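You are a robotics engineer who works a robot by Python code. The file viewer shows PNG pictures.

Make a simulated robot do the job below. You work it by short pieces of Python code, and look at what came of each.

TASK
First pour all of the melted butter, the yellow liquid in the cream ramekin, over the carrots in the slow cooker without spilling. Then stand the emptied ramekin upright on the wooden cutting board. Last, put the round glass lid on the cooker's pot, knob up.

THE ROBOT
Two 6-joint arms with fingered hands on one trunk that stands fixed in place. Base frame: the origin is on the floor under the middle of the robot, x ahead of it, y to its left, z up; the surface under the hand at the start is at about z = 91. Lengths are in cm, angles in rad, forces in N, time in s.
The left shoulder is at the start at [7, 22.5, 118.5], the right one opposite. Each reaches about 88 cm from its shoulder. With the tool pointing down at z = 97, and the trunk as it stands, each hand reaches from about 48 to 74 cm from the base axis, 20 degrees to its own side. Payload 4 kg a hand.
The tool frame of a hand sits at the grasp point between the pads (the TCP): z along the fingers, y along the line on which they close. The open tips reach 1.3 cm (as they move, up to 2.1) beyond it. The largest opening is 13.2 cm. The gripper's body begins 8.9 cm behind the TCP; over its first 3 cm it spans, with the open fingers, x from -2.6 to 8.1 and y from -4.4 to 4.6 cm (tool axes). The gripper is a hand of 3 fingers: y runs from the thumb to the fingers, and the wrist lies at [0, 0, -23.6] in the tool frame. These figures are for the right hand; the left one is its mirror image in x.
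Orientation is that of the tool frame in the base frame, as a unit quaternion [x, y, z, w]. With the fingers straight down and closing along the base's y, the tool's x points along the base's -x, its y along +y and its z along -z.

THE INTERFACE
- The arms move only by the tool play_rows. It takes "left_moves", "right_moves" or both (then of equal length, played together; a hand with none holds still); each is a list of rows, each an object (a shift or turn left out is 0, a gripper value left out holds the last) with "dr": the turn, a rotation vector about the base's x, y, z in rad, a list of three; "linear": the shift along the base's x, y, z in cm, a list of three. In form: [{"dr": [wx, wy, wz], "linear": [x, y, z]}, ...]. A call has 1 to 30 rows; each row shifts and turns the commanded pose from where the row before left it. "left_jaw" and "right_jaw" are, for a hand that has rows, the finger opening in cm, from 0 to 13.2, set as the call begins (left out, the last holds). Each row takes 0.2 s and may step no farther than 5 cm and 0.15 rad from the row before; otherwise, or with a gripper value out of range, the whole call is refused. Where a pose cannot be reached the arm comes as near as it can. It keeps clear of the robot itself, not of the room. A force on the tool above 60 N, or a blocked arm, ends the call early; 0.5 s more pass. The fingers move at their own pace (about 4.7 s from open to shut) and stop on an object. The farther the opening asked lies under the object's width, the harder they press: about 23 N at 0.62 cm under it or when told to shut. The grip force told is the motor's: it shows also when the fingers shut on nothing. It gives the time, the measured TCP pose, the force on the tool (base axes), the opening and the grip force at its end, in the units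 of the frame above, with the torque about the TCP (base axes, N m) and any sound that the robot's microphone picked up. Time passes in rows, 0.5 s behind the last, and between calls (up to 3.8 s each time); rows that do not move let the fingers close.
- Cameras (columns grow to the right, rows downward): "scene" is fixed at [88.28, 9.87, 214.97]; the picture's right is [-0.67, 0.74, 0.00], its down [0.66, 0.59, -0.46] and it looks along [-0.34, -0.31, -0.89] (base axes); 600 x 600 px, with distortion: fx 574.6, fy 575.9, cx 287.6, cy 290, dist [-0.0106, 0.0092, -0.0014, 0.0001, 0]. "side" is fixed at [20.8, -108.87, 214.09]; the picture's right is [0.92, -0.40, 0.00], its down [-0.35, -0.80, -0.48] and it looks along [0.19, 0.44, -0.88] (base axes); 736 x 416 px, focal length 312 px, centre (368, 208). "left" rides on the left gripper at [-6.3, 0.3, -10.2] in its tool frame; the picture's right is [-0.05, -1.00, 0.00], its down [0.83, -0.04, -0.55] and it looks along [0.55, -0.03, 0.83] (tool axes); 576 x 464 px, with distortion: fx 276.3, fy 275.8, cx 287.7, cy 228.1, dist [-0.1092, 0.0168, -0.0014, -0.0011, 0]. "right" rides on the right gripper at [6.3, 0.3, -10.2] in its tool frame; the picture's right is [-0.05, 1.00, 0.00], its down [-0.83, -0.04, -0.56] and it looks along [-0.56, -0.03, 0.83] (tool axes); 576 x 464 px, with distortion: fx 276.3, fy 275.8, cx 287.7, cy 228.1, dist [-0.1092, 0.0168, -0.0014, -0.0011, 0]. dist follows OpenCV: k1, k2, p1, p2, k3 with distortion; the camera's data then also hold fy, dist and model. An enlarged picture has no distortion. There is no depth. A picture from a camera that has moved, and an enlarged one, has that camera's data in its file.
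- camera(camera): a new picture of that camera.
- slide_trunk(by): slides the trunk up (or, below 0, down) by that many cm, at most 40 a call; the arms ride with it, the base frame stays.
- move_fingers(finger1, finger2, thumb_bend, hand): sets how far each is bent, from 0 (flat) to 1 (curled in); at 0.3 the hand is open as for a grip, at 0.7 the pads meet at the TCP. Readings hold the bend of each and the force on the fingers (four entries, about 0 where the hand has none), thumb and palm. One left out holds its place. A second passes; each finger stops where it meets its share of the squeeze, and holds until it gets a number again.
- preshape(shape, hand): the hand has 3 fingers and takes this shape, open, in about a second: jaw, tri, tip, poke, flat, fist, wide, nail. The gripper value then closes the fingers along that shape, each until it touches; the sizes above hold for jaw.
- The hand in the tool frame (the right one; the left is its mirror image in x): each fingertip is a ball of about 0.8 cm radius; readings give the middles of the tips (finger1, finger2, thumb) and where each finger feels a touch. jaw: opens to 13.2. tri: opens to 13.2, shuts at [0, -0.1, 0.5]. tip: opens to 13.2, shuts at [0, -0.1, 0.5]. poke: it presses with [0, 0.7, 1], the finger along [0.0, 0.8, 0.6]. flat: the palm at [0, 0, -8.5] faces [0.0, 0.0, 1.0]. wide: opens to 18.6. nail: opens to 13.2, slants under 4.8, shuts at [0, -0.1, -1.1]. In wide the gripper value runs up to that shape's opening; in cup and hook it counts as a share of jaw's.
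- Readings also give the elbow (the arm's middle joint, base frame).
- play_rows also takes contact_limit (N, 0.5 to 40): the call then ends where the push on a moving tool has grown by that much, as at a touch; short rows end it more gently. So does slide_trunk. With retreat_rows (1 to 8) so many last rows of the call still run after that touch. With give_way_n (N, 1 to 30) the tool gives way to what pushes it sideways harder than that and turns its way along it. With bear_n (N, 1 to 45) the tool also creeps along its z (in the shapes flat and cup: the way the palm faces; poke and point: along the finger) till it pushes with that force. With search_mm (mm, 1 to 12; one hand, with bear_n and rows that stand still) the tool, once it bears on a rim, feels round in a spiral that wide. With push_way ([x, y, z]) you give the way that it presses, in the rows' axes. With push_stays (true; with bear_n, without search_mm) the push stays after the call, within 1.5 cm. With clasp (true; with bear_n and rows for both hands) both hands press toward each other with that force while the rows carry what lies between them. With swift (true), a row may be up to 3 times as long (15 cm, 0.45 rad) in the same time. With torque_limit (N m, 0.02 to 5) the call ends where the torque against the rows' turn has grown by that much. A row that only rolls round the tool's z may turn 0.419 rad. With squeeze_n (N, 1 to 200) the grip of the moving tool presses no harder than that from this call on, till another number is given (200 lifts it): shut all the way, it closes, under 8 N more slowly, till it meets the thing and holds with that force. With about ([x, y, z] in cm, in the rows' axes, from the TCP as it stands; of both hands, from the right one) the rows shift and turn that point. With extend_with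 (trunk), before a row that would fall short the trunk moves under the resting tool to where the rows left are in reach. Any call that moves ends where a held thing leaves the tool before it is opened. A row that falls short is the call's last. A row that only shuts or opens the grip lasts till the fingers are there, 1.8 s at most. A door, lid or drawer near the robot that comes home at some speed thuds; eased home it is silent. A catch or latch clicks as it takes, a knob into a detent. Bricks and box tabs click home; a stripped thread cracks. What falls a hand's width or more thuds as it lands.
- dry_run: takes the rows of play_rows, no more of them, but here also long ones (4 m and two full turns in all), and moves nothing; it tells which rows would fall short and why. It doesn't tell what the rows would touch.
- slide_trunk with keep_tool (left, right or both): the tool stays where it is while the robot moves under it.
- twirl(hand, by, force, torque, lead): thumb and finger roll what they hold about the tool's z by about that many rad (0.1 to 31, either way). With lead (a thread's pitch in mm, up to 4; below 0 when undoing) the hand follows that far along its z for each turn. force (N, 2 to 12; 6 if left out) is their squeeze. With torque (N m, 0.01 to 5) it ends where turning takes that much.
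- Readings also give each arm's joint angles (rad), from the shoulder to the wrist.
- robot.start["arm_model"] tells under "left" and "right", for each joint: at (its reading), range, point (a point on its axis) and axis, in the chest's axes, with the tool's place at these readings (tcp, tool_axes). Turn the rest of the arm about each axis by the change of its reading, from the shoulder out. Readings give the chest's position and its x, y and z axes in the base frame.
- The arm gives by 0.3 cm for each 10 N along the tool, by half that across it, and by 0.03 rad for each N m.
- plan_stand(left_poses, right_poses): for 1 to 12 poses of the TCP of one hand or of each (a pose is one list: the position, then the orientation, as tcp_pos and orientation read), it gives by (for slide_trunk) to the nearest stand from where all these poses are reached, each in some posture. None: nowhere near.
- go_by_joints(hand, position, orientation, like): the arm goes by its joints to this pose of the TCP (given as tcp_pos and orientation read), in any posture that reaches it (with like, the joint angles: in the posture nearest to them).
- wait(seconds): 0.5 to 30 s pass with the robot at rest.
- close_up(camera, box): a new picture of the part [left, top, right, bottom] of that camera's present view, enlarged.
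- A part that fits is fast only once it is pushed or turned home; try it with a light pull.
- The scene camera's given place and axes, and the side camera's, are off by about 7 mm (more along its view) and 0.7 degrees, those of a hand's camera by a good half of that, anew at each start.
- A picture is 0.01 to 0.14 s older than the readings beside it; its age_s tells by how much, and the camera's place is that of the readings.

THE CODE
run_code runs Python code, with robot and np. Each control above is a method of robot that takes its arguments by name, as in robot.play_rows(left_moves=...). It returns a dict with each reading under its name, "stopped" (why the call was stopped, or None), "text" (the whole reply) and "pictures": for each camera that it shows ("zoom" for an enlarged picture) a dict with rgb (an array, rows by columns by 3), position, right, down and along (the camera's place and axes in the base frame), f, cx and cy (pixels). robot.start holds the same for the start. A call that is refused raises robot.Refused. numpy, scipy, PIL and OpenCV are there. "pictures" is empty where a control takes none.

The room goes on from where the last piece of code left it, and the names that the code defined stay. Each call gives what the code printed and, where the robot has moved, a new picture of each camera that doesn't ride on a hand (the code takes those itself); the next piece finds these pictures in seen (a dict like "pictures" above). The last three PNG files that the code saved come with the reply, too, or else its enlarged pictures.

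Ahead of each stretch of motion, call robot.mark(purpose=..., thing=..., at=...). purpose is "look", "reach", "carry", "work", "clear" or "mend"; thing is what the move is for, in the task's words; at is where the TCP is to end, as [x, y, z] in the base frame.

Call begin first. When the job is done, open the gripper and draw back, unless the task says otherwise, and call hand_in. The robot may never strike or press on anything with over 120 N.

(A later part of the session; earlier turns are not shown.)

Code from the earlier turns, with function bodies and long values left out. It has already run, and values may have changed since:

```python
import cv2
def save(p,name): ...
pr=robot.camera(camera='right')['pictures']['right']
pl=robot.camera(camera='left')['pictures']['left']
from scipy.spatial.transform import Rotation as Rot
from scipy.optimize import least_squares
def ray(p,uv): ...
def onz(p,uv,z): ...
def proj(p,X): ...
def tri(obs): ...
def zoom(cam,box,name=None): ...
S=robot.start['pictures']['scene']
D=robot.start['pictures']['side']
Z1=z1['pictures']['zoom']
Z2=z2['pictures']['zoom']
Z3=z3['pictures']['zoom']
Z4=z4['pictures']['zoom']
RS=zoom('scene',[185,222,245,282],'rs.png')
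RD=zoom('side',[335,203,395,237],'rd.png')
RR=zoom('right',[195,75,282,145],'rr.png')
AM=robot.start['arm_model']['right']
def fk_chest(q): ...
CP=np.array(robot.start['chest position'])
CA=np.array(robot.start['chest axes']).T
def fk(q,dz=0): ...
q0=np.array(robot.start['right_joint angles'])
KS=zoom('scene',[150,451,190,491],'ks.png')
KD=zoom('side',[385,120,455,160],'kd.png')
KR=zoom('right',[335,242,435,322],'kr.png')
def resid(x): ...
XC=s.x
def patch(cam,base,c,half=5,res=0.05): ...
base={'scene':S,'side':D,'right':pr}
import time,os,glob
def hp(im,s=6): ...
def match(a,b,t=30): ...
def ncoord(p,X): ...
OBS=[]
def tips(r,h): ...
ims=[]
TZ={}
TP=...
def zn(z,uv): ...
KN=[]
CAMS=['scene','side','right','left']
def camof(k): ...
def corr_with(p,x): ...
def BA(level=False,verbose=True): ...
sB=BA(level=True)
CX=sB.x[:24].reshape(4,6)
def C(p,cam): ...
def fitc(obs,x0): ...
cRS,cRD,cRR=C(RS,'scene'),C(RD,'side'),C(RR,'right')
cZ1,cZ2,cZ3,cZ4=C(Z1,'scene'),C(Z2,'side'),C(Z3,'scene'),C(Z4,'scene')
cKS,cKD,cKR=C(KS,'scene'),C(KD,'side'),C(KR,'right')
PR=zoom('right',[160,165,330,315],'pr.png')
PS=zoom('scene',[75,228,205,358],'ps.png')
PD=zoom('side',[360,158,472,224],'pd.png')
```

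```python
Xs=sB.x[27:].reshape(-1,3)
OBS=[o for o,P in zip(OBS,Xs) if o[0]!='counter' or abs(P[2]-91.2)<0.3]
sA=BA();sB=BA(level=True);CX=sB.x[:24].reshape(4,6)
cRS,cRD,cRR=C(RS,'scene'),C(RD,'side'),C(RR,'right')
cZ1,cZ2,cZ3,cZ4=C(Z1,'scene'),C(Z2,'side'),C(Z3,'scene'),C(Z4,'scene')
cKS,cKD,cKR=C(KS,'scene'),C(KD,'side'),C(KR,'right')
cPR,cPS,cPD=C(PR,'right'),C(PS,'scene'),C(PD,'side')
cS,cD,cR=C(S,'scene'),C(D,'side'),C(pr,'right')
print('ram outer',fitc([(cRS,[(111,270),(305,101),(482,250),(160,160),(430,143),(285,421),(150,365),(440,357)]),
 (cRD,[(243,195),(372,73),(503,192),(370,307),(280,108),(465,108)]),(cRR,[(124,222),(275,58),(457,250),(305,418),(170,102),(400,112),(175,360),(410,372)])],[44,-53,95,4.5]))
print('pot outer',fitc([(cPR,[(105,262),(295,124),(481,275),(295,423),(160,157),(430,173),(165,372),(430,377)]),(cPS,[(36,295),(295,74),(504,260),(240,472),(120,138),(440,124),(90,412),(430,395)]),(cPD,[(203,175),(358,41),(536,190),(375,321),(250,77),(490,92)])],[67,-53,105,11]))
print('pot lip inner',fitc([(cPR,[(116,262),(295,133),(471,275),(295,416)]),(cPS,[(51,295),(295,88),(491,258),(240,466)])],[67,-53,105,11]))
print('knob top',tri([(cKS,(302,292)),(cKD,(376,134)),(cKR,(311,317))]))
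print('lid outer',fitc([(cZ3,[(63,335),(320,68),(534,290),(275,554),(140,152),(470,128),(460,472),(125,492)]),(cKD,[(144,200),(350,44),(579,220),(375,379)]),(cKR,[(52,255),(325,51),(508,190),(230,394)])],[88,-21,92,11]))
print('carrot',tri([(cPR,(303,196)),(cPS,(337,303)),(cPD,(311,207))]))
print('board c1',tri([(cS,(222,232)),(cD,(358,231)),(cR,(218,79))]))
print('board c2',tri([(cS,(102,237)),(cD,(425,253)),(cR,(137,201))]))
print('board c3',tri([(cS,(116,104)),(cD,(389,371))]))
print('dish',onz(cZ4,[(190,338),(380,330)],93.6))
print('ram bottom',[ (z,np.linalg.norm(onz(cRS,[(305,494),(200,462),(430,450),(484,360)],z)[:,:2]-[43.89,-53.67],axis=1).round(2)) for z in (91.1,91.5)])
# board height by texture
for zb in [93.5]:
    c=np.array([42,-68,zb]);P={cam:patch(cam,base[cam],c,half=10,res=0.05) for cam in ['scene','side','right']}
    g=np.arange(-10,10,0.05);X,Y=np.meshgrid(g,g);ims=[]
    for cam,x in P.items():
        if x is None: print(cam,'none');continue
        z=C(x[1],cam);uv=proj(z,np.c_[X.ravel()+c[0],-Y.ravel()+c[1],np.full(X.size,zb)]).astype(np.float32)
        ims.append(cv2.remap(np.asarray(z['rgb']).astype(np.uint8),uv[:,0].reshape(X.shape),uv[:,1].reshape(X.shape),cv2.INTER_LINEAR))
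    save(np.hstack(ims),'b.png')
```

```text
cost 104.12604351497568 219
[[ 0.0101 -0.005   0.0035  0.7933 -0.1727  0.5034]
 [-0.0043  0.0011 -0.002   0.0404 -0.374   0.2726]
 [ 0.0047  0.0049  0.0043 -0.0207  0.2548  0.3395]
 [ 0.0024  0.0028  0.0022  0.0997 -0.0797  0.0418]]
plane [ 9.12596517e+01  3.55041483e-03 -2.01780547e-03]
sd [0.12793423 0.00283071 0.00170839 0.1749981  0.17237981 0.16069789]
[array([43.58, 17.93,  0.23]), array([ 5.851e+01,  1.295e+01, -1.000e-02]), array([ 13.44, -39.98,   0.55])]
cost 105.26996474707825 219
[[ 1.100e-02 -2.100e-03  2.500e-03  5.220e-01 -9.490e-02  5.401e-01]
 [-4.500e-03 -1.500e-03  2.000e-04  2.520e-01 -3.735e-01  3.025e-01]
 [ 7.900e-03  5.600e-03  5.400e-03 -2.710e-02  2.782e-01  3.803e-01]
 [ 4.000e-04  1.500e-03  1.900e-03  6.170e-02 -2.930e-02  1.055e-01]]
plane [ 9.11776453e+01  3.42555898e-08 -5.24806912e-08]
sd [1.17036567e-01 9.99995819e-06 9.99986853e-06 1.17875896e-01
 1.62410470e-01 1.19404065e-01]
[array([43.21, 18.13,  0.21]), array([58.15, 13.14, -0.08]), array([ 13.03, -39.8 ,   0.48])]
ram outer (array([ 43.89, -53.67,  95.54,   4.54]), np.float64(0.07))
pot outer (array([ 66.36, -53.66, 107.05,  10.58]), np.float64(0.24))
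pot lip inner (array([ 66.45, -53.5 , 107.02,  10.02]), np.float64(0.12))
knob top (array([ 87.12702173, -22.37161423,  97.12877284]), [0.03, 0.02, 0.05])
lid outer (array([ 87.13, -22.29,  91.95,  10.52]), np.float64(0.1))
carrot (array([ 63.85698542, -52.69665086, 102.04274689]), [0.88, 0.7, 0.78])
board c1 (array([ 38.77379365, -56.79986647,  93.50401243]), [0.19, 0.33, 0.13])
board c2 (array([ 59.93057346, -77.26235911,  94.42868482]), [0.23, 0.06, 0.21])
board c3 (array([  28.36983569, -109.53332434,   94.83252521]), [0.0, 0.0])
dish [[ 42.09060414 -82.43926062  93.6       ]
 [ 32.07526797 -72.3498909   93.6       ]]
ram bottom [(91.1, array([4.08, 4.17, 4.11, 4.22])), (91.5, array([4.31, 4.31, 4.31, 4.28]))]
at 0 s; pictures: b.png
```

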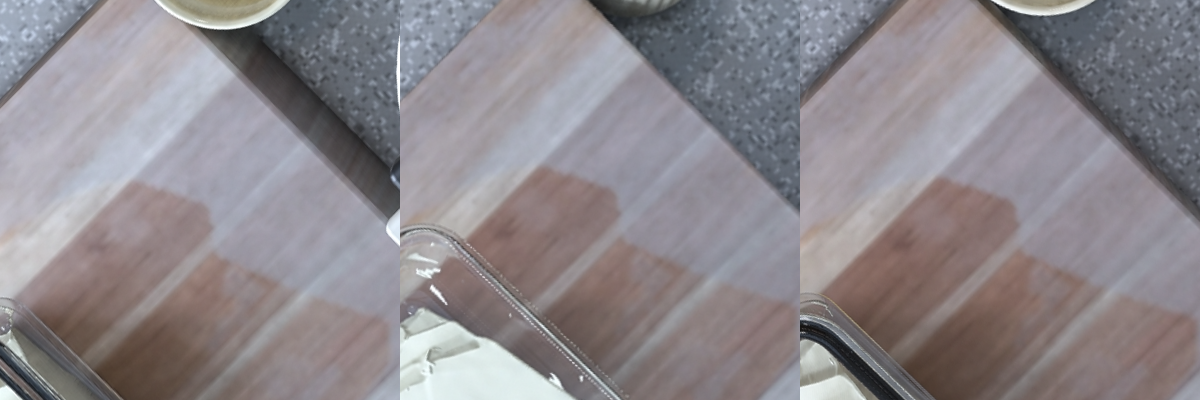

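```python
bf=[('scene',(133,180)),('side',(148,167)),('right',(142,177))]
bn=[(cam,ncoord(C(base[cam],cam),[42-10+u*.05,-68+10-v*.05,93.5])) for cam,(u,v) in bf]
Xs=sB.x[27:].reshape(-1,3)
OBS=[o for o,P in zip(OBS,Xs) if max(np.abs(ncoord(C(base[k],k),P)-n).max() for k,n in o[2].items())<0.003]
sA=BA();sB=BA(level=True);CX=sB.x[:24].reshape(4,6)
cRS,cRD,cRR=C(RS,'scene'),C(RD,'side'),C(RR,'right')
cZ1,cZ2,cZ3,cZ4=C(Z1,'scene'),C(Z2,'side'),C(Z3,'scene'),C(Z4,'scene')
cKS,cKD,cKR=C(KS,'scene'),C(KD,'side'),C(KR,'right')
cPR,cPS,cPD=C(PR,'right'),C(PS,'scene'),C(PD,'side')
cS,cD,cR=C(S,'scene'),C(D,'side'),C(pr,'right')
def unit(cam):
    q=C(base[cam],cam);q.update(f=1,fy=1,cx=0,cy=0,dist=None);return q
print('board',tri([(unit(cam),n) for cam,n in bn]))
print('ram outer',fitc([(cRS,[(111,270),(305,101),(482,250),(160,160),(430,143),(285,421),(150,365),(440,357)]),
 (cRD,[(243,195),(372,73),(503,192),(370,307),(280,108),(465,108)]),(cRR,[(124,222),(275,58),(457,250),(305,418),(170,102),(400,112),(175,360),(410,372)])],[44,-53,95,4.5]))
print('liq',fitc([(cRS,[(155,310),(190,240),(250,199),(320,186),(400,208),(445,250)]),(cRD,[(270,210),(300,155),(375,127),(450,157),(481,215)]),(cRR,[(171,225),(205,120),(280,87),(200,312),(310,375),(400,340)])],[44,-53,94,4]))
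print('pot outer',fitc([(cPR,[(105,262),(295,124),(481,275),(295,423),(160,157),(430,173),(165,372),(430,377)]),(cPS,[(36,295),(295,74),(504,260),(240,472),(120,138),(440,124),(90,412),(430,395)]),(cPD,[(203,175),(358,41),(536,190),(375,321),(250,77),(490,92)])],[67,-53,105,11]))
print('pot lip inner',fitc([(cPR,[(116,262),(295,133),(471,275),(295,416)]),(cPS,[(51,295),(295,88),(491,258),(240,466)])],[67,-53,105,11]))
print('knob top',tri([(cKS,(302,292)),(cKD,(376,134)),(cKR,(311,317))]))
print('knob base',tri([(cKD,(368,173)),(cKR,(293,271))]))
print('lid outer',fitc([(cZ3,[(63,335),(320,68),(534,290),(275,554),(140,152),(470,128),(460,472),(125,492)]),(cKD,[(144,200),(350,44),(579,220),(375,379)]),(cKR,[(52,255),(325,51),(508,190),(230,394)])],[88,-21,92,11]))
print('carrot',tri([(cPR,(303,196)),(cPS,(337,303)),(cPD,(326,240))]))
print('carrot',tri([(cPR,(354,196)),(cPS,(373,357)),(cPD,(311,207))]))
print('edge',onz(cS,[(241,200),(243,290),(247,480)],91.1))
print('dish rim',tri([(cS,(197,177)),(cD,(356,261)),(cR,(118,45))]),tri([(cS,(140,180)),(cD,(394,271)),(cR,(80,123))]))
```

```text
cost 10.912998235598533 214
[[ 0.0101 -0.0048  0.0037  0.7776 -0.1632  0.5133]
 [-0.004   0.0011 -0.0021  0.0349 -0.3494  0.3143]
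 [ 0.0047  0.005   0.0045 -0.0224  0.2606  0.3336]
 [ 0.0024  0.0028  0.0024  0.1009 -0.0785  0.0266]]
plane [ 9.12787056e+01  3.73260512e-03 -2.33615394e-03]
sd [0.12759882 0.00282608 0.00170856 0.17464377 0.17223715 0.16050281]
[array([43.59, 17.92,  0.31]), array([58.52, 12.94,  0.08]), array([ 13.46, -39.96,   0.63])]
cost 12.30730278925517 214
[[ 1.100e-02 -1.800e-03  2.600e-03  4.820e-01 -9.570e-02  5.569e-01]
 [-4.100e-03 -1.600e-03  2.000e-04  2.587e-01 -3.346e-01  3.554e-01]
 [ 8.000e-03  5.800e-03  5.800e-03 -3.040e-02  2.835e-01  3.811e-01]
 [ 3.000e-04  1.300e-03  2.000e-03  5.780e-02 -2.570e-02  9.140e-02]]
plane [ 9.11895556e+01  3.48378460e-08 -6.30736749e-08]
sd [1.16840408e-01 9.99995893e-06 9.99989232e-06 1.17704315e-01
 1.62218499e-01 1.19206756e-01]
[array([43.21, 18.15,  0.3 ]), array([5.814e+01, 1.316e+01, 1.000e-02]), array([ 13.03, -39.75,   0.55])]
board (array([ 39.11223163, -66.52138992,  94.30730684]), [0.15, 0.19, 0.04])
ram outer (array([ 43.89, -53.65,  95.55,   4.54]), np.float64(0.07))
liq (array([ 43.91, -53.7 ,  92.89,   3.8 ]), np.float64(0.09))
pot outer (array([ 66.35, -53.65, 107.06,  10.57]), np.float64(0.24))
pot lip inner (array([ 66.45, -53.5 , 107.03,  10.02]), np.float64(0.12))
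knob top (array([ 87.11388749, -22.37021643,  97.14778709]), [0.03, 0.03, 0.06])
knob base (array([ 87.18372943, -22.25756775,  94.26885603]), [0.02, 0.02])
lid outer (array([ 87.11, -22.28,  91.97,  10.52]), np.float64(0.1))
carrot (array([ 64.20952986, -53.64962918, 100.29403441]), [0.02, 0.01, 0.02])
carrot (array([ 64.82347514, -50.53617492,  99.49596589]), [0.01, 0.04, 0.03])
edge [[ 27.0464034  -61.45539393  91.1       ]
 [ 46.15776946 -42.28605968  91.1       ]
 [ 77.7250087  -10.71238043  91.1       ]]
dish rim (array([ 32.71435246, -70.40975757,  98.35753154]), [0.34, 0.04, 0.33]) (array([ 43.63179859, -80.0377274 ,  99.291387  ]), [0.1, 0.59, 0.64])
at 0 s; pictures: none, as the robot has not moved
```

```python
RC=Rot.from_rotvec(XC[:3]).as_matrix()
def fk(q,dz=0):
    p,R,pts=fk_chest(q);c=CP+[0,0,dz]
    return RC@(CA@p+c)+XC[3:],RC@CA@R,(pts@CA.T+c)@RC.T+XC[3:]
IDX=[0,1,3,4,5,6];RNG=np.array(AM['range'])
def ik(p,R,qs,dz=0):
    def f(x):
        q=np.zeros(7);q[IDX]=x;a,b,_=fk(q,dz)
        return np.r_[a-p,20*Rot.from_matrix(b@R.T).as_rotvec(),0.01*(x-qs[IDX])]
    s=least_squares(f,qs[IDX],method='lm');q=np.zeros(7);q[IDX]=s.x
    return q,np.linalg.norm(s.fun[:6])
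def ori(head,pitch):
    h,a=np.radians([head,pitch]);H=np.array([np.cos(h),np.sin(h),0]);Z=np.array([0,0,1.])
    z=np.cos(a)*H-np.sin(a)*Z;x=np.sin(a)*H+np.cos(a)*Z
    return np.c_[x,np.cross(z,x),z]
def Rz(d): return Rot.from_euler('z',d,degrees=True).as_matrix()
def slerp(A,B,t): return Rot.from_rotvec(t*Rot.from_matrix(B@A.T).as_rotvec()).as_matrix()@A
def check(path,q,dz=0,every=1):
    for i,(p,R) in enumerate(path):
        qn,e=ik(p,R,q,dz);m=np.minimum(qn-RNG[:,0],RNG[:,1]-qn)[IDX].min()
        if i%every==0 or i==len(path)-1 or e>0.05: print(i,np.round(p,1),qn[IDX].round(2),'err %.2f marg %.2f dq %.2f'%(e,m,np.abs(qn-q).max()))
        q=qn
    return q
RAM=np.array([43.9,-53.65,91.1]);POT=np.array([66.45,-53.5,107.05]);KNOB=np.array([87.13,-22.32,97.15])
p0=np.array(robot.start['right_tcp_pos']);R0=Rot.from_quat(robot.start['right_orientation']).as_matrix()
Rg=ori(-90,42);pg=RAM+[0,0,2.5]-0.9*Rg[:,2]
print(pg)
def ramR(th,phi,head,Rg=Rg,h0=-90):
    d=np.radians(h0+phi);ax=np.array([-np.sin(d),np.cos(d),0])
    M=Rot.from_rotvec(ax*np.radians(th)).as_matrix();z=M@Rg[:,2]
    return Rz(head-np.degrees(np.arctan2(z[1],z[0])))@M
for dz in [0,-10]:
    print('dz',dz)
    q=check([(p0+[0,0,dz]+(pg-p0-[0,0,dz])*t,slerp(R0,Rg,t)) for t in np.linspace(0,1,13)],q0,dz,every=3)
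    phi=45;d=np.radians(-90+phi);lip=RAM+[4.4*np.cos(d),4.4*np.sin(d),4.75]-pg
    M=ramR(0,phi,-60);p1=np.array([64,-54.5,115])-M@lip
    q=check([(pg+(p1-pg)*t,slerp(Rg,M@Rg,t)) for t in np.linspace(0,1,10)],q,dz,every=3)
    path=[]
    for th in range(0,125,10):
        M=ramR(th,phi,-60);path.append((np.array([64,-54.5,115-min(th,90)/90*6])-M@lip,M@Rg))
    q=check(path,q,dz)
    Rl=ori(0,50);pk=KNOB+[0,0,-1.1]-0.5*Rl[:,2]
    qq,e=ik(pk,Rl,np.array([1.7,0,0,.6,0,-.5,1.3]),dz);print('lid',qq.round(2),e)
g=np.arange(-15,15,0.06);X,Y=np.meshgrid(g,g);ims=[]
for cam in ['scene','side']:
    z=C(patch(cam,base[cam],[38,-73,98.6],half=15,res=0.3)[1],cam);uv=proj(z,np.c_[X.ravel()+38,-Y.ravel()-73,np.full(X.size,98.6)]).astype(np.float32)
    ims.append(cv2.remap(np.asarray(z['rgb']).astype(np.uint8),uv[:,0].reshape(X.shape),uv[:,1].reshape(X.shape),cv2.INTER_LINEAR))
save(np.hstack(ims),'dish.png')
```

```text
[ 43.9        -52.98116966  94.20221755]
dz 0
0 [ 43.9 -45.4 134.6] [ 3.    0.47  1.05 -0.5  -1.93 -1.82] err 0.00 marg -0.03 dq 0.00
3 [ 43.9 -47.3 124.5] [ 3.01  0.53  1.42 -0.74 -1.71 -2.03] err 0.00 marg -0.04 dq 0.11
6 [ 43.9 -49.2 114.4] [ 2.95  0.59  1.72 -1.02 -1.5  -2.15] err 0.00 marg 0.02 dq 0.10
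9 [ 43.9 -51.1 104.3] [ 2.78  0.66  1.95 -1.4  -1.33 -2.15] err 0.00 marg 0.19 dq 0.14
12 [ 43.9 -53.   94.2] [ 2.49  0.71  2.07 -1.86 -1.24 -2.09] err 0.00 marg 0.45 dq 0.16
0 [ 43.9 -53.   94.2] [ 2.49  0.71  2.07 -1.86 -1.24 -2.09] err 0.00 marg 0.45 dq 0.00
3 [ 49.1 -52.9 100.6] [ 2.64  0.67  2.02 -1.83 -1.18 -2.35] err 0.00 marg 0.33 dq 0.09
6 [ 54.2 -52.8 107. ] [ 2.74  0.61  1.92 -1.75 -1.07 -2.64] err 0.00 marg 0.22 dq 0.10
9 [ 59.4 -52.8 113.4] [ 2.79  0.54  1.76 -1.6  -0.93 -2.96] err 0.00 marg 0.04 dq 0.12
0 [ 59.4 -52.8 113.4] [ 2.79  0.54  1.76 -1.6  -0.93 -2.96] err 0.00 marg 0.04 dq 0.00
1 [ 59.  -53.4 113.6] [ 2.81  0.58  1.68 -1.42 -0.94 -3.35] err 0.00 marg -0.35 dq 0.39
2 [ 58.8 -54.3 113.8] [ 2.8   0.6   1.58 -1.27 -0.97 -3.76] err 0.00 marg -0.76 dq 0.41
3 [ 59.  -55.5 114. ] [ 2.78  0.62  1.49 -1.17 -1.   -4.18] err 0.00 marg -1.18 dq 0.42
4 [ 59.7 -56.7 114.2] [ 2.74  0.62  1.41 -1.12 -1.   -4.58] err 0.00 marg -1.58 dq 0.40
5 [ 60.7 -57.5 114.3] [ 2.71  0.61  1.38 -1.13 -0.98 -4.89] err 0.00 marg -1.89 dq 0.31
6 [ 61.7 -57.7 114.4] [ 2.7   0.59  1.41 -1.22 -0.94 -5.07] err 0.00 marg -2.07 dq 0.18
7 [ 62.5 -57.4 114.3] [ 2.69  0.57  1.48 -1.39 -0.9  -5.12] err 0.00 marg -2.12 dq 0.16
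8 [ 63.  -56.8 114.2] [ 2.69  0.55  1.57 -1.6  -0.88 -5.07] err 0.00 marg -2.07 dq 0.21
9 [ 63.3 -56.1 113.9] [ 2.66  0.52  1.66 -1.83 -0.92 -4.96] err 0.00 marg -1.96 dq 0.23
10 [ 63.5 -55.2 114.1] [ 2.63  0.49  1.74 -2.02 -0.99 -4.86] err 0.00 marg -1.86 dq 0.19
11 [ 63.5 -54.4 114.1] [ 2.58  0.44  1.79 -2.18 -1.11 -4.78] err 0.00 marg -1.77 dq 0.16
12 [ 63.6 -53.5 114. ] [ 2.5   0.4   1.82 -2.3  -1.25 -4.72] err 0.00 marg -1.71 dq 0.14
lid [ 1.86 -0.    0.    0.65 -0.   -0.48  1.57] 4.607495873602528e-06
dz -10
0 [ 43.9 -45.4 124.6] [ 2.99  0.47  1.04 -0.5  -1.93 -1.82] err 0.00 marg -0.02 dq 0.01
3 [ 43.9 -47.3 117. ] [ 3.    0.49  1.34 -0.71 -1.76 -2.08] err 0.00 marg -0.03 dq 0.10
6 [ 43.9 -49.2 109.4] [ 2.98  0.53  1.62 -0.95 -1.57 -2.25] err 0.00 marg -0.01 dq 0.09
9 [ 43.9 -51.1 101.8] [ 2.92  0.6   1.88 -1.28 -1.42 -2.32] err 0.00 marg 0.05 dq 0.12
12 [ 43.9 -53.   94.2] [ 2.8   0.75  2.09 -1.73 -1.38 -2.34] err 0.00 marg 0.17 dq 0.16
0 [ 43.9 -53.   94.2] [ 2.8   0.75  2.09 -1.73 -1.38 -2.34] err 0.00 marg 0.17 dq 0.00
3 [ 49.1 -52.9 100.6] [ 2.88  0.63  1.98 -1.64 -1.26 -2.61] err 0.00 marg 0.09 dq 0.09
6 [ 54.2 -52.8 107. ] [ 2.91  0.53  1.82 -1.52 -1.12 -2.91] err 0.00 marg 0.05 dq 0.11
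9 [ 59.4 -52.8 113.4] [ 2.9   0.45  1.6  -1.33 -1.   -3.27] err 0.00 marg -0.26 dq 0.12
0 [ 59.4 -52.8 113.4] [ 2.9   0.45  1.6  -1.33 -1.   -3.27] err 0.00 marg -0.26 dq 0.00
1 [ 59.  -53.4 113.6] [ 2.89  0.48  1.49 -1.17 -1.05 -3.63] err 0.00 marg -0.63 dq 0.36
2 [ 58.8 -54.3 113.8] [ 2.86  0.5   1.38 -1.04 -1.11 -4.01] err 0.00 marg -1.01 dq 0.38
3 [ 59.  -55.5 114. ] [ 2.81  0.52  1.26 -0.96 -1.16 -4.41] err 0.00 marg -1.41 dq 0.40
4 [ 59.7 -56.7 114.2] [ 2.77  0.52  1.17 -0.92 -1.18 -4.8 ] err 0.00 marg -1.80 dq 0.39
5 [ 60.7 -57.5 114.3] [ 2.74  0.51  1.14 -0.93 -1.15 -5.12] err 0.00 marg -2.12 dq 0.32
6 [ 61.7 -57.7 114.4] [ 2.74  0.5   1.18 -1.01 -1.09 -5.32] err 0.00 marg -2.32 dq 0.20
7 [ 62.5 -57.4 114.3] [ 2.76  0.49  1.28 -1.15 -1.02 -5.4 ] err 0.00 marg -2.40 dq 0.14
8 [ 63.  -56.8 114.2] [ 2.78  0.47  1.4  -1.34 -0.96 -5.37] err 0.00 marg -2.37 dq 0.19
9 [ 63.3 -56.1 113.9] [ 2.79  0.46  1.53 -1.57 -0.94 -5.27] err 0.00 marg -2.27 dq 0.23
10 [ 63.5 -55.2 114.1] [ 2.78  0.43  1.63 -1.79 -0.97 -5.16] err 0.00 marg -2.16 dq 0.22
11 [ 63.5 -54.4 114.1] [ 2.76  0.41  1.71 -2.   -1.05 -5.05] err 0.00 marg -2.05 dq 0.21
12 [ 63.6 -53.5 114. ] [ 2.71  0.38  1.78 -2.17 -1.16 -4.96] err 0.00 marg -1.96 dq 0.17
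lid [ 1.99 -0.    0.    0.6  -0.   -0.67  1.57] 3.11989970114043e-06
at 0 s; pictures: dish.png
```

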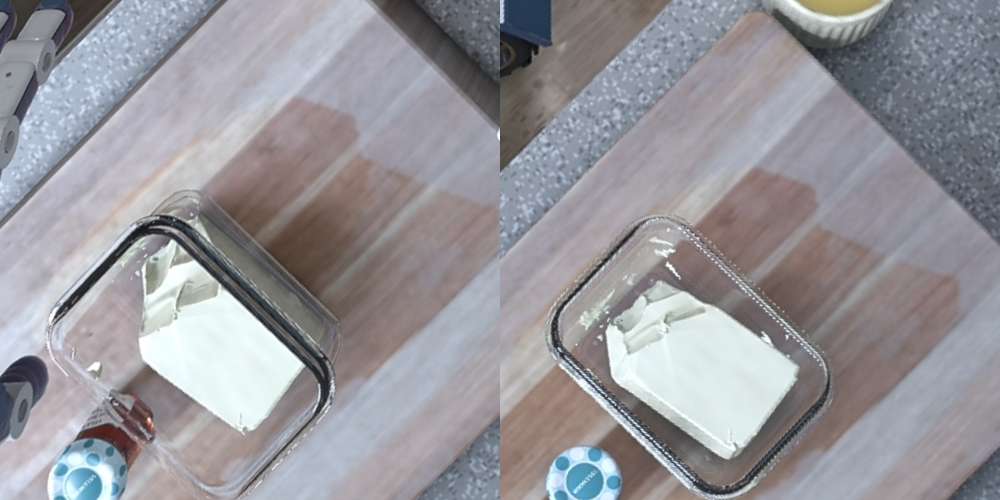

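```python
def tool_pt(uv,xpl):
    o,d=ray(cR,uv);o=R0.T@(o-p0);d=R0.T@d[0];return (o+d*(xpl-o[0])/d[0]).round(2)
print([tool_pt(u,2.2) for u in [(519,235),(485,182)]],[tool_pt(u,1.1) for u in [(80,285),(98,229)]])
HP=np.array([[x,y,z] for x in(-2.8,2.8) for y in(-4.6,4.6) for z in(-9,-14)]+[[8.3,y,z] for y in(-2.5,2.5) for z in(-8.9,-13)]+[[x,6.3,z] for x in(-2.2,2.2) for z in(1.5,-2,-5)]+[[x,-6.3,z] for x in(-1,1) for z in(1.5,-2,-5)]+[[5*np.cos(a),5*np.sin(a),z] for a in np.arange(0,6.28,.785) for z in(-18,-24)])
for pitch in (42,52):
  Rg=ori(-90,pitch);pg=RAM+[0,0,2.35]-1.15*Rg[:,2]
  for phi,yw in [(-40,0),(-40,-25)]:
    print('pitch',pitch,'phi',phi,yw)
    q,e=ik(pg,Rg,np.array([2.49,.71,0,2.07,-1.86,-1.24,-2.09]));print(q.round(2))
    d=np.radians(-90+phi);dv=np.array([np.cos(d),np.sin(d),0]);ax=np.cross([0,0,1],dv);lip=RAM+4.4*dv+[0,0,4.75]-pg
    for th in range(0,125,15):
        M=Rz(yw*th/120)@Rot.from_rotvec(ax*np.radians(th)).as_matrix()
        L=np.r_[POT[:2]-1.5*dv[:2],np.interp(th,[0,45,90,120],[114,111,109.5,109.5])]
        p=L-M@lip;R=M@Rg;q,e=ik(p,R,q);H=HP@R.T+p;i=H[:,2].argmin()
        print(th,p.round(1),q[IDX].round(2),'e%.2f'%e,'low',HP[i].round(1),H[i].round(1),'r %.1f'%np.linalg.norm(H[i,:2]-POT[:2]))
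zoom('scene',[170,70,290,190],'hand.png');
```

```text
[array([ 2.2 ,  5.67, -5.04]), array([ 2.2 ,  6.66, -2.07])] [array([ 1.1 , -5.64, -4.88]), array([ 1.1 , -6.78, -2.  ])]
pitch 42 phi -40 0
[ 2.49  0.7   0.    2.07 -1.86 -1.24 -2.08]
0 [ 70.2 -48.1 112.4] [ 2.09  0.14  0.68 -0.92 -1.37 -3.08] e0.00 low [-2.2  6.3  1.5] [ 63.9 -47.8 109.7] r 6.3
15 [ 70.4 -47.9 112.7] [ 2.24  0.21  0.85 -0.79 -1.2  -3.01] e0.00 low [-2.2  6.3  1.5] [ 64.6 -47.  109.2] r 6.8
30 [ 70.3 -48.  113.1] [ 2.38  0.3   1.   -0.68 -1.02 -2.99] e0.00 low [-2.2  6.3  1.5] [ 65.2 -46.3 108.9] r 7.3
45 [ 70.  -48.4 113.4] [ 2.5   0.43  1.14 -0.58 -0.85 -3.  ] e0.00 low [-2.2  6.3  1.5] [ 65.6 -45.7 108.9] r 7.8
60 [ 69.5 -49.  114.1] [ 2.61  0.58  1.25 -0.47 -0.7  -3.06] e0.00 low [2.2 6.3 1.5] [ 64.8 -49.7 109.2] r 4.2
75 [ 68.8 -49.8 114.5] [ 2.71  0.75  1.34 -0.34 -0.57 -3.19] e0.00 low [2.2 6.3 1.5] [ 65.  -49.4 108.8] r 4.3
90 [ 68.  -50.7 114.6] [ 2.79  0.95  1.4  -0.16 -0.49 -3.39] e0.00 low [2.2 6.3 1.5] [ 65.2 -49.2 108.5] r 4.5
105 [ 67.2 -51.8 114.8] [ 2.86  1.15  1.42  0.08 -0.47 -3.64] e0.00 low [2.2 6.3 1.5] [ 65.4 -49.  108.8] r 4.6
120 [ 66.3 -52.9 114.7] [ 2.89  1.33  1.42  0.38 -0.51 -3.94] e0.00 low [ 8.3  2.5 -8.9] [ 57.8 -58.9 107.9] r 10.2
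pitch 42 phi -40 -25
[ 2.49  0.7   0.    2.07 -1.86 -1.24 -2.08]
0 [ 70.2 -48.1 112.4] [ 2.09  0.14  0.68 -0.92 -1.37 -3.08] e0.00 low [-2.2  6.3  1.5] [ 63.9 -47.8 109.7] r 6.3
15 [ 70.6 -48.1 112.7] [ 2.19  0.2   0.75 -0.77 -1.26 -3.01] e0.00 low [-2.2  6.3  1.5] [ 64.9 -46.8 109.2] r 6.9
30 [ 70.8 -48.4 113.1] [ 2.31  0.28  0.88 -0.66 -1.11 -2.92] e0.00 low [-2.2  6.3  1.5] [ 65.9 -46.1 108.9] r 7.5
45 [ 70.6 -48.9 113.4] [ 2.44  0.38  1.06 -0.6  -0.91 -2.82] e0.00 low [-2.2  6.3  1.5] [ 66.7 -45.5 108.9] r 8.0
60 [ 70.2 -49.5 114.1] [ 2.58  0.51  1.24 -0.61 -0.7  -2.72] e0.00 low [2.2 6.3 1.5] [ 65.5 -49.2 109.2] r 4.4
75 [ 69.5 -50.3 114.5] [ 2.71  0.68  1.42 -0.73 -0.48 -2.56] e0.00 low [2.2 6.3 1.5] [ 65.9 -48.9 108.8] r 4.6
90 [ 68.5 -51.  114.6] [ 2.84  0.89  1.58 -1.14 -0.28 -2.18] e0.00 low [2.2 6.3 1.5] [ 66.3 -48.7 108.5] r 4.8
105 [ 67.4 -51.7 114.8] [ 2.99  1.18  1.72 -2.05 -0.24 -1.4 ] e0.00 low [2.2 6.3 1.5] [ 66.7 -48.5 108.8] r 5.0
120 [ 66.2 -52.3 114.7] [ 3.17  1.57  1.8  -2.62 -0.36 -1.1 ] e0.89 low [ 8.3  2.5 -8.9] [ 55.9 -54.2 107.9] r 10.6
pitch 52 phi -40 0
[ 2.63  0.89  0.    2.04 -1.81 -1.23 -2.29]
0 [ 70.2 -48.3 112.5] [ 2.06  0.18  0.52 -0.74 -1.43 -3.23] e0.00 low [-2.2  6.3  1.5] [ 63.9 -47.5 110. ] r 6.5
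15 [ 70.4 -48.1 112.8] [ 2.24  0.27  0.75 -0.61 -1.23 -3.17] e0.00 low [-2.2  6.3  1.5] [ 64.6 -46.7 109.5] r 7.0
30 [ 70.3 -48.2 113.2] [ 2.38  0.37  0.93 -0.49 -1.05 -3.17] e0.00 low [-2.2  6.3  1.5] [ 65.1 -46.1 109.3] r 7.5
45 [ 70.  -48.6 113.4] [ 2.5   0.5   1.08 -0.37 -0.88 -3.23] e0.00 low [-2.2  6.3  1.5] [ 65.5 -45.6 109.2] r 7.9
60 [ 69.5 -49.2 114. ] [ 2.6   0.66  1.18 -0.22 -0.75 -3.34] e0.00 low [2.2 6.3 1.5] [ 65.  -49.6 108.8] r 4.1
75 [ 68.8 -50.  114.4] [ 2.67  0.83  1.26 -0.04 -0.66 -3.52] e0.00 low [2.2 6.3 1.5] [ 65.3 -49.3 108.6] r 4.3
90 [ 68.  -50.9 114.4] [ 2.72  1.    1.3   0.21 -0.63 -3.76] e0.00 low [2.2 6.3 1.5] [ 65.5 -49.  108.4] r 4.6
105 [ 67.2 -51.9 114.7] [ 2.72  1.14  1.31  0.51 -0.67 -4.03] e0.00 low [2.2 6.3 1.5] [ 65.7 -48.8 108.7] r 4.7
120 [ 66.3 -53.  114.5] [ 2.62  1.21  1.29  0.89 -0.84 -4.3 ] e0.00 low [ 8.3  2.5 -8.9] [ 59.4 -59.3 106.4] r 9.1
pitch 52 phi -40 -25
[ 2.63  0.89  0.    2.04 -1.81 -1.23 -2.29]
0 [ 70.2 -48.3 112.5] [ 2.06  0.18  0.52 -0.74 -1.43 -3.23] e0.00 low [-2.2  6.3  1.5] [ 63.9 -47.5 110. ] r 6.5
15 [ 70.6 -48.3 112.8] [ 2.19  0.26  0.66 -0.6  -1.29 -3.15] e0.00 low [-2.2  6.3  1.5] [ 64.9 -46.6 109.5] r 7.1
30 [ 70.7 -48.5 113.2] [ 2.33  0.35  0.85 -0.49 -1.1  -3.08] e0.00 low [-2.2  6.3  1.5] [ 65.8 -45.9 109.3] r 7.7
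45 [ 70.6 -49.  113.4] [ 2.47  0.47  1.05 -0.43 -0.89 -3.02] e0.00 low [-2.2  6.3  1.5] [ 66.6 -45.4 109.2] r 8.1
60 [ 70.1 -49.7 114. ] [ 2.6   0.61  1.23 -0.41 -0.66 -2.97] e0.00 low [2.2 6.3 1.5] [ 65.7 -49.2 108.8] r 4.4
75 [ 69.4 -50.4 114.4] [ 2.74  0.8   1.41 -0.45 -0.43 -2.93] e0.00 low [2.2 6.3 1.5] [ 66.2 -48.8 108.6] r 4.7
90 [ 68.5 -51.2 114.4] [ 2.87  1.03  1.57 -0.68 -0.21 -2.77] e0.00 low [2.2 6.3 1.5] [ 66.7 -48.6 108.4] r 4.9
105 [ 67.3 -51.9 114.7] [ 3.05  1.38  1.69 -1.72 -0.13 -1.93] e0.00 low [2.2 6.3 1.5] [ 67.1 -48.5 108.7] r 5.1
120 [ 66.2 -52.4 114.5] [ 3.05  1.57  1.72 -3.85 -0.16  0.11] e1.32 low [ 8.3  2.5 -8.9] [ 57.2 -55.2 106.4] r 9.4
at 0 s; pictures: hand.png
```

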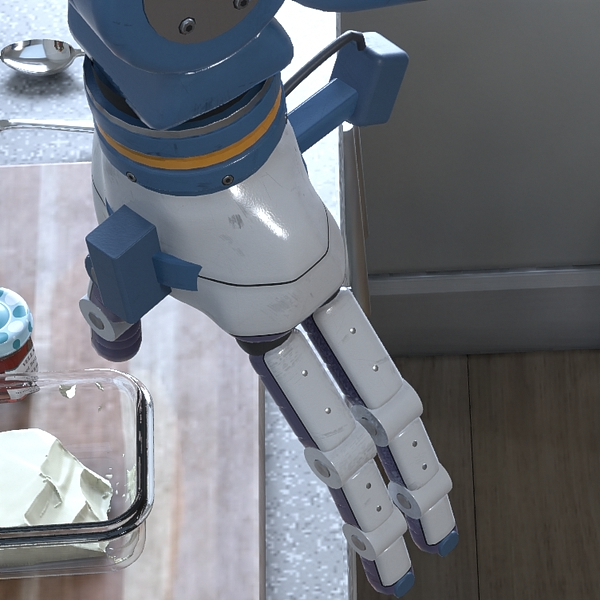

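```python
HS=C(zoom('scene',[170,70,290,190]),'scene');HD=C(zoom('side',[295,100,415,168],'hd.png'),'side')
print(proj(HS,pr['position']),proj(HD,pr['position']))
zoom('scene',[440,410,580,550],'hl.png');
```

```text
[[358.05701625 128.29742921]] [[238.67486635 158.76740931]]
at 0 s; pictures: hd.png, hl.png
```

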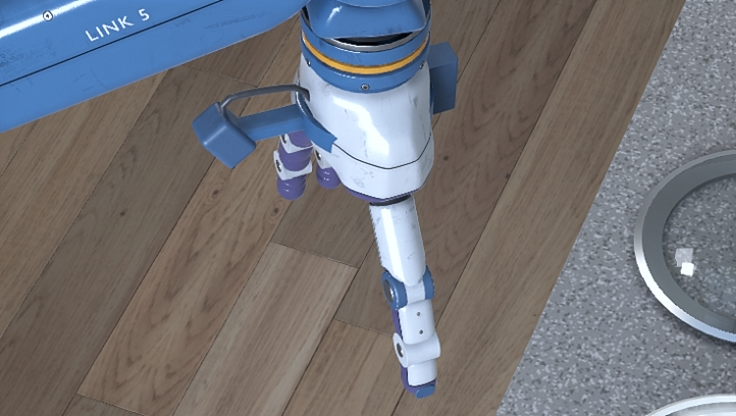

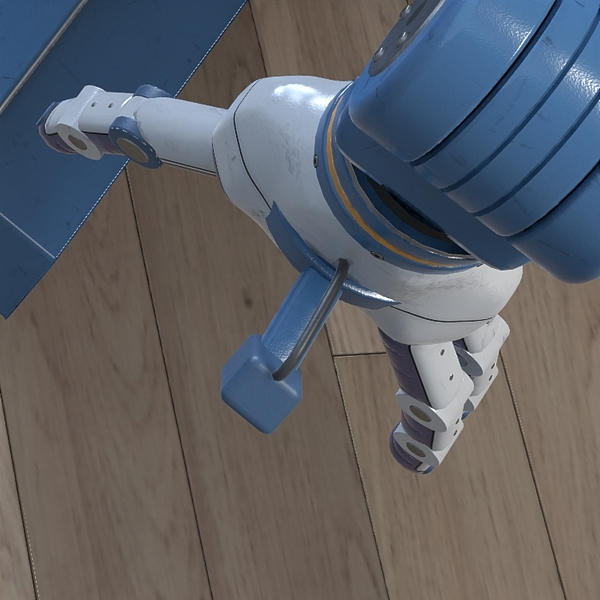

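```python
b,e=tri([(HS,(125,265)),(HD,(437,72))]);print('box2',(R0.T@(b-p0)).round(1),e)
b,e=tri([(HS,(370,78)),(HD,(224,134))]);print('cam box',(R0.T@(b-p0)).round(1),e)
HP=np.vstack([HP,[[-6,y,z] for y in(-1.5,1.5) for z in(-10,-16)]])
def orb(h,a): return ori(h,a)@np.diag([-1,-1,1])
for pitch in (50,):
  Rg=orb(-90,pitch);pg=RAM+[0,0,2.35]-1.15*Rg[:,2]
  qg=check([(p0+(pg-p0)*t,slerp(R0,Rg,t)) for t in np.linspace(0,1,13)],q0,0,every=2)
  for phi,y0,y1 in [(-40,0,0),(-40,15,15),(-45,20,-10),(45,30,110),(45,60,120),(45,90,90)]:
    print('pitch',pitch,'phi',phi,y0,y1)
    q=qg
    d=np.radians(-90+phi);dv=np.array([np.cos(d),np.sin(d),0]);ax=np.cross([0,0,1],dv);lip=RAM+4.4*dv+[0,0,4.75]-pg
    for th in range(0,125,20):
        Y=Rz(y0+(y1-y0)*th/120);M=Y@Rot.from_rotvec(ax*np.radians(th)).as_matrix()
        L=np.r_[POT[:2]-1.5*(Y@dv)[:2],np.interp(th,[0,45,90,120],[114,111,109.5,109.5])]
        p=L-M@lip;R=M@Rg;q,e=ik(p,R,q);H=HP@R.T+p;i=H[:,2].argmin()
        print(th,p.round(1),q[IDX].round(2),'e%.2f'%e,'low',HP[i].round(1),H[i].round(1),'r %.1f'%np.linalg.norm(H[i,:2]-POT[:2]))
```

```text
box2 [ -3.8   0.1 -12.3] [0.01, 0.01]
cam box [  7.1   0.4 -11.9] [0.06, 0.06]
0 [ 43.9 -45.4 134.6] [ 3.    0.47  1.05 -0.5  -1.93 -1.82] err 0.00 marg -0.03 dq 0.00
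2 [ 43.9 -46.7 127.9] [ 3.16  0.59  1.43 -0.69 -1.65 -1.41] err 0.00 marg -0.20 dq 0.21
4 [ 43.9 -47.9 121.2] [ 3.26  0.73  1.72 -0.95 -1.49 -0.96] err 0.00 marg -0.29 dq 0.23
6 [ 43.9 -49.2 114.5] [ 3.27  0.91  1.93 -1.27 -1.45 -0.49] err 0.00 marg -0.31 dq 0.24
8 [ 43.9 -50.4 107.8] [ 3.19  1.07  2.07 -1.58 -1.48 -0.04] err 0.00 marg -0.22 dq 0.22
10 [ 43.9 -51.7 101. ] [ 2.95  1.05  2.11 -1.77 -1.4   0.41] err 0.00 marg 0.02 dq 0.23
12 [ 43.9 -52.9  94.3] [ 2.6   0.85  2.05 -1.82 -1.23  0.89] err 0.00 marg 0.36 dq 0.24
pitch 50 phi -40 0 0
0 [ 70.2 -48.2 112.5] [ 2.07  0.18  0.56 -0.78 -1.41 -0.06] e0.00 low [2.2 6.3 1.5] [ 76.5 -47.5 109.9] r 11.7
20 [ 70.4 -48.1 112.9] [ 2.29  0.29  0.84 -0.61 -1.16  0.01] e0.00 low [ 1.  -6.3  1.5] [ 64.6 -47.6 109.8] r 6.2
40 [ 70.1 -48.4 113.4] [ 2.46  0.44  1.05 -0.45 -0.92 -0.02] e0.00 low [ 1.  -6.3  1.5] [ 65.2 -46.9 109.3] r 6.7
60 [ 69.5 -49.1 114. ] [ 2.6   0.64  1.2  -0.27 -0.74 -0.15] e0.00 low [-1.  -6.3  1.5] [ 65.2 -48.5 109.1] r 5.2
80 [ 68.6 -50.2 114.5] [ 2.71  0.88  1.3  -0.03 -0.62 -0.39] e0.00 low [-1.  -6.3  1.5] [ 65.4 -48.2 109.1] r 5.4
100 [ 67.5 -51.6 114.7] [ 2.76  1.1   1.34  0.32 -0.6  -0.73] e0.00 low [-1.  -6.3  1.5] [ 65.5 -48.1 109.4] r 5.5
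120 [ 66.3 -52.9 114.6] [ 2.68  1.24  1.32  0.81 -0.76 -1.12] e0.00 low [ -6.   -1.5 -10. ] [ 58.  -59.3 109.2] r 10.3
pitch 50 phi -40 15 15
0 [ 68.8 -47.4 112.5] [ 2.36  0.21  1.09 -0.9  -1.09 -0.06] e0.00 low [2.2 6.3 1.5] [ 74.7 -45.1 109.9] r 11.7
20 [ 68.8 -47.2 112.9] [ 2.46  0.34  1.12 -0.65 -0.97 -0.17] e0.00 low [ 1.  -6.3  1.5] [ 63.2 -48.3 109.8] r 6.2
40 [ 68.7 -47.6 113.4] [ 2.54  0.51  1.14 -0.39 -0.89 -0.33] e0.00 low [ 1.  -6.3  1.5] [ 63.5 -47.5 109.3] r 6.7
60 [ 68.3 -48.5 114. ] [ 2.58  0.69  1.12 -0.1  -0.88 -0.53] e0.00 low [-1.  -6.3  1.5] [ 63.9 -49.  109.1] r 5.2
80 [ 67.6 -49.8 114.5] [ 2.57  0.85  1.08  0.22 -0.95 -0.74] e0.00 low [-1.  -6.3  1.5] [ 64.1 -48.6 109.1] r 5.4
100 [ 66.9 -51.4 114.7] [ 2.46  0.97  1.    0.6  -1.09 -0.91] e0.00 low [-1.  -6.3  1.5] [ 64.2 -48.5 109.4] r 5.5
120 [ 66.2 -53.  114.6] [ 2.24  1.    0.89  1.04 -1.33 -1.02] e0.00 low [ -6.   -1.5 -10. ] [ 59.7 -61.3 109.2] r 10.3
pitch 50 phi -45 20 -10
0 [ 68.7 -47.5 112.5] [ 2.41  0.23  1.17 -0.93 -1.01 -0.09] e0.00 low [2.2 6.3 1.5] [ 74.4 -44.6 109.9] r 11.9
20 [ 69.3 -47.5 112.9] [ 2.46  0.34  1.13 -0.68 -0.94 -0.14] e0.00 low [ 1.  -6.3  1.5] [ 63.7 -48.5 109.7] r 5.7
40 [ 69.6 -48.1 113.3] [ 2.54  0.49  1.17 -0.48 -0.81 -0.16] e0.00 low [ 1.  -6.3  1.5] [ 64.7 -47.5 109. ] r 6.2
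60 [ 69.4 -49.1 114. ] [ 2.64  0.67  1.28 -0.33 -0.64 -0.18] e0.00 low [-1.  -6.3  1.5] [ 65.4 -48.9 108.8] r 4.7
80 [ 68.8 -50.4 114.4] [ 2.77  0.91  1.42 -0.21 -0.43 -0.26] e0.00 low [-1.  -6.3  1.5] [ 66.2 -48.5 108.7] r 5.0
100 [ 67.8 -51.7 114.6] [ 2.93  1.22  1.55 -0.08 -0.23 -0.45] e0.00 low [-1.  -6.3  1.5] [ 66.8 -48.3 109.1] r 5.2
120 [ 66.4 -52.9 114.5] [ 3.05  1.57  1.61  0.76 -0.15 -1.43] e0.80 low [ -6.   -1.5 -10. ] [ 56.8 -56.7 109. ] r 10.2
pitch 50 phi 45 30 110
0 [ 60.4 -51.3 112.5] [ 2.74  0.5   1.65 -1.33 -0.9  -0.02] e0.00 low [2.2 6.3 1.5] [ 65.5 -47.6 109.9] r 6.0
20 [ 59.8 -52.8 112.9] [ 2.65  0.49  1.38 -0.98 -1.07 -0.72] e0.00 low [2.2 6.3 1.5] [ 62.8 -47.9 109.2] r 6.7
40 [ 60.2 -54.3 113.3] [ 2.45  0.42  1.06 -0.83 -1.32 -1.24] e0.00 low [2.2 6.3 1.5] [ 60.6 -49.1 108.8] r 7.3
60 [ 61.4 -55.3 114. ] [ 2.23  0.33  0.76 -0.88 -1.51 -1.65] e0.00 low [-2.2  6.3  1.5] [ 63.4 -51.5 108.7] r 3.6
80 [ 63.1 -55.5 114.4] [ 2.1   0.25  0.68 -1.07 -1.55 -1.9 ] e0.00 low [-2.2  6.3  1.5] [ 62.6 -52.6 108.2] r 4.0
100 [ 64.7 -54.9 114.6] [ 2.1   0.19  0.89 -1.36 -1.49 -1.94] e0.00 low [-2.2  6.3  1.5] [ 62.2 -53.9 108.3] r 4.3
120 [ 65.8 -53.6 114.5] [ 2.12  0.16  1.19 -1.73 -1.48 -1.82] e0.00 low [-2.2  6.3  1.5] [ 62.2 -55.2 108.9] r 4.5
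pitch 50 phi 45 60 120
0 [ 60.1 -54.7 112.5] [ 2.98  0.91  1.7  -1.5  -0.79 -0.65] e0.00 low [2.2 6.3 1.5] [ 62.6 -48.8 109.9] r 6.0
20 [ 60.2 -55.8 112.9] [ 2.78  0.7   1.44 -1.06 -0.93 -1.21] e0.00 low [2.2 6.3 1.5] [ 60.7 -50.1 109.2] r 6.7
40 [ 61.  -56.7 113.3] [ 2.57  0.53  1.21 -0.94 -1.11 -1.58] e0.00 low [2.2 6.3 1.5] [ 59.3 -51.8 108.8] r 7.3
60 [ 62.3 -56.9 114. ] [ 2.42  0.4   1.07 -1.02 -1.22 -1.8 ] e0.00 low [-2.2  6.3  1.5] [ 62.9 -52.6 108.7] r 3.6
80 [ 63.8 -56.4 114.4] [ 2.33  0.3   1.1  -1.23 -1.26 -1.87] e0.00 low [-2.2  6.3  1.5] [ 62.5 -53.8 108.2] r 4.0
100 [ 65.1 -55.2 114.6] [ 2.29  0.23  1.24 -1.54 -1.28 -1.82] e0.00 low [-2.2  6.3  1.5] [ 62.4 -54.9 108.3] r 4.3
120 [ 65.9 -53.7 114.5] [ 2.24  0.2   1.42 -1.91 -1.38 -1.69] e0.00 low [-2.2  6.3  1.5] [ 62.6 -55.9 108.9] r 4.5
pitch 50 phi 45 90 90
0 [ 61.5 -57.7 112.5] [ 4.    2.08  1.41 -2.09 -1.64 -1.71] e0.00 low [2.2 6.3 1.5] [ 60.8 -51.4 109.9] r 6.0
20 [ 61.4 -57.8 112.9] [ 4.24  2.34  1.33 -2.66 -1.97 -1.98] e0.00 low [2.2 6.3 1.5] [ 59.9 -52.3 109.2] r 6.7
40 [ 61.7 -57.5 113.3] [ 4.36  2.56  1.23 -3.22 -2.06 -2.3 ] e0.00 low [2.2 6.3 1.5] [ 59.1 -53.1 108.8] r 7.3
60 [ 62.3 -56.9 114. ] [ 4.42  2.74  1.08 -3.7  -2.01 -2.53] e0.00 low [-2.2  6.3  1.5] [ 62.9 -52.6 108.7] r 3.6
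80 [ 63.4 -55.9 114.4] [ 4.45  2.87  0.88 -4.09 -1.9  -2.63] e0.00 low [-2.2  6.3  1.5] [ 62.5 -53.1 108.2] r 4.0
100 [ 64.6 -54.6 114.6] [ 4.48  2.96  0.63 -4.41 -1.8  -2.64] e0.00 low [-2.2  6.3  1.5] [ 62.1 -53.4 108.3] r 4.3
120 [ 65.8 -53.4 114.5] [ 4.58  3.01  0.19 -4.69 -1.75 -2.52] e0.19 low [-2.2  6.3  1.5] [ 61.9 -53.6 108.9] r 4.5
at 0 s; pictures: none, as the robot has not moved
```

```python
last=robot.start
def pose(r=None):
    r=r or last
    return np.array(r['right_tcp_pos'],float),Rot.from_quat(r['right_orientation']).as_matrix()
def rows_of(path,start=None):
    p,R=start or pose();rows=[]
    for a,B in path:
        rows.append({'linear':[float(v) for v in a-p],'dr':[float(v) for v in Rot.from_matrix(B@R.T).as_rotvec()]});p,R=a,B
    return rows
def stat(rows): return len(rows),round(max(np.linalg.norm(r['linear']) for r in rows),2),round(max(np.linalg.norm(r['dr']) for r in rows),3)
def show(r):
    print('stopped',r['stopped'])
    for k in r:
        if (k.startswith('right_') or k in('t','chest position') or 'sound' in k): print(' ',k,r[k])
def play(rows,**kw):
    global last
    last=robot.play_rows(right_moves=rows,**kw);show(last);return last
def ease(n,a=0.3,b=0.3):
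    t=(np.arange(n)+.5)/n;v=np.minimum(1,np.minimum(t/a if a else 1,(1-t)/b if b else 1));s=np.cumsum(v*np.ones(n));return s/s[-1]
Rg=orb(-90,52);pg=RAM+[0,0,2.3]-1.15*Rg[:,2];pre=pg-9*Rg[:,2]
Rdown=orb(-90,90)
path=[]
for t in ease(18):
    tilt=slerp(np.eye(3),Rg@Rdown.T,1-(1-t)**1.5)
    path.append((p0+(pre-p0)*t+np.array([2.0,0,0])*np.sin(np.pi*t),tilt@slerp(R0,Rdown,t)))
check(path,q0,every=2);rows=rows_of(path);print(stat(rows))
d=robot.dry_run(right_moves=rows);print(d['text'])
```

```text
0 [ 43.9 -45.4 134.4] [ 3.    0.47  1.06 -0.51 -1.92 -1.8 ] err 0.00 marg -0.04 dq 0.02
2 [ 44.3 -45.6 132.4] [ 3.03  0.47  1.18 -0.56 -1.83 -1.67] err 0.00 marg -0.06 dq 0.08
4 [ 45.  -45.8 128.5] [ 3.06  0.48  1.37 -0.66 -1.69 -1.4 ] err 0.00 marg -0.10 dq 0.16
6 [ 45.6 -46.1 123.3] [ 3.07  0.5   1.58 -0.8  -1.52 -1.  ] err 0.00 marg -0.11 dq 0.20
8 [ 45.9 -46.4 118. ] [ 3.05  0.52  1.76 -0.95 -1.38 -0.58] err 0.00 marg -0.08 dq 0.21
10 [ 45.6 -46.7 112.7] [ 2.99  0.54  1.92 -1.13 -1.29 -0.14] err 0.00 marg -0.03 dq 0.22
12 [ 45.  -47.  107.5] [ 2.91  0.57  2.04 -1.31 -1.22  0.32] err 0.00 marg 0.06 dq 0.23
14 [ 44.3 -47.3 103.6] [ 2.83  0.6   2.1  -1.45 -1.19  0.65] err 0.00 marg 0.14 dq 0.15
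16 [ 43.9 -47.4 101.6] [ 2.78  0.61  2.13 -1.51 -1.18  0.81] err 0.00 marg 0.19 dq 0.06
17 [ 43.9 -47.4 101.4] [ 2.78  0.62  2.13 -1.52 -1.18  0.83] err 0.00 marg 0.19 dq 0.02
(18, np.float64(2.66), np.float64(0.145))
right hand would fall short: row 6, 7, 8, 9, 10, 11, 12, 13, 14, 15, 16, 18 (row 6: joint 1 at its end (1 is at the shoulder); short by 2.7 cm and 0.14 rad; another posture of the arm reaches the last pose; with extend_with the robot looks for a place from which the rows are in reach)
right fingertips at the last pose, as now bent (base frame): [[51.1, -46.8, 100.2], [51.1, -48.7, 101.7], [36.2, -47.7, 101.1]]
at 0 s; pictures: scene, side
```

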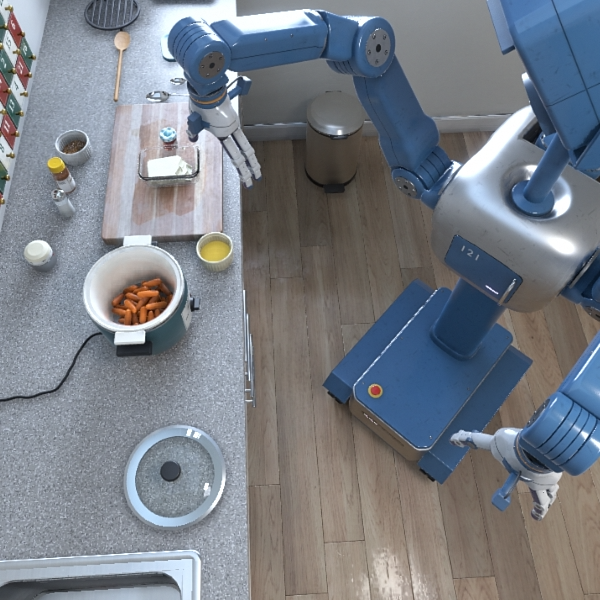

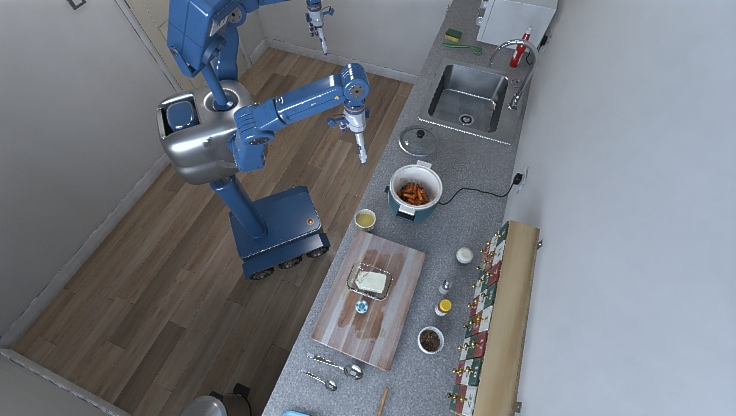

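```python
qpre,e=ik(pre,Rg,np.array([2.78,.62,0,2.13,-1.52,-1.18,.83]))
path=[fk(q0+(qpre-q0)*t)[:2] for t in ease(20)]
for p,R in path[::2]:
    H=HP@R.T+p;print(p.round(1),R[:,2].round(2),'pot dist',np.linalg.norm(H[:,:2]-POT[:2],axis=1).min().round(1))
rows=rows_of(path);print(stat(rows))
d=robot.dry_run(right_moves=rows+rows_of([(pre+(pg-pre)*t,Rg) for t in (.33,.66,1)],(pre,Rg)));print(d['text'])
```

```text
[ 43.9 -45.5 134.4] [-0.06 -0.01 -1.  ] pot dist 16.9
[ 44.2 -46.2 132.6] [-0.09 -0.05 -0.99] pot dist 16.1
[ 44.7 -47.6 129. ] [-0.15 -0.14 -0.98] pot dist 15.0
[ 45.  -49.3 124.2] [-0.21 -0.27 -0.94] pot dist 13.8
[ 45.1 -50.6 119.4] [-0.24 -0.4  -0.89] pot dist 13.7
[ 45.2 -51.3 114.8] [-0.22 -0.5  -0.83] pot dist 14.7
[ 45.1 -51.1 110.4] [-0.17 -0.58 -0.79] pot dist 14.7
[ 44.8 -49.9 106. ] [-0.1  -0.62 -0.78] pot dist 15.3
[ 44.3 -48.4 103.1] [-0.03 -0.62 -0.78] pot dist 16.0
[ 44.  -47.5 101.6] [-0.   -0.62 -0.79] pot dist 16.5
(20, np.float64(2.63), np.float64(0.164))
every row is in reach
right fingertips at the last pose, as now bent (base frame): [[51.1, -52.4, 93.2], [51.1, -54.2, 94.7], [36.2, -53.2, 94.0]]
at 0 s; pictures: scene, side
```

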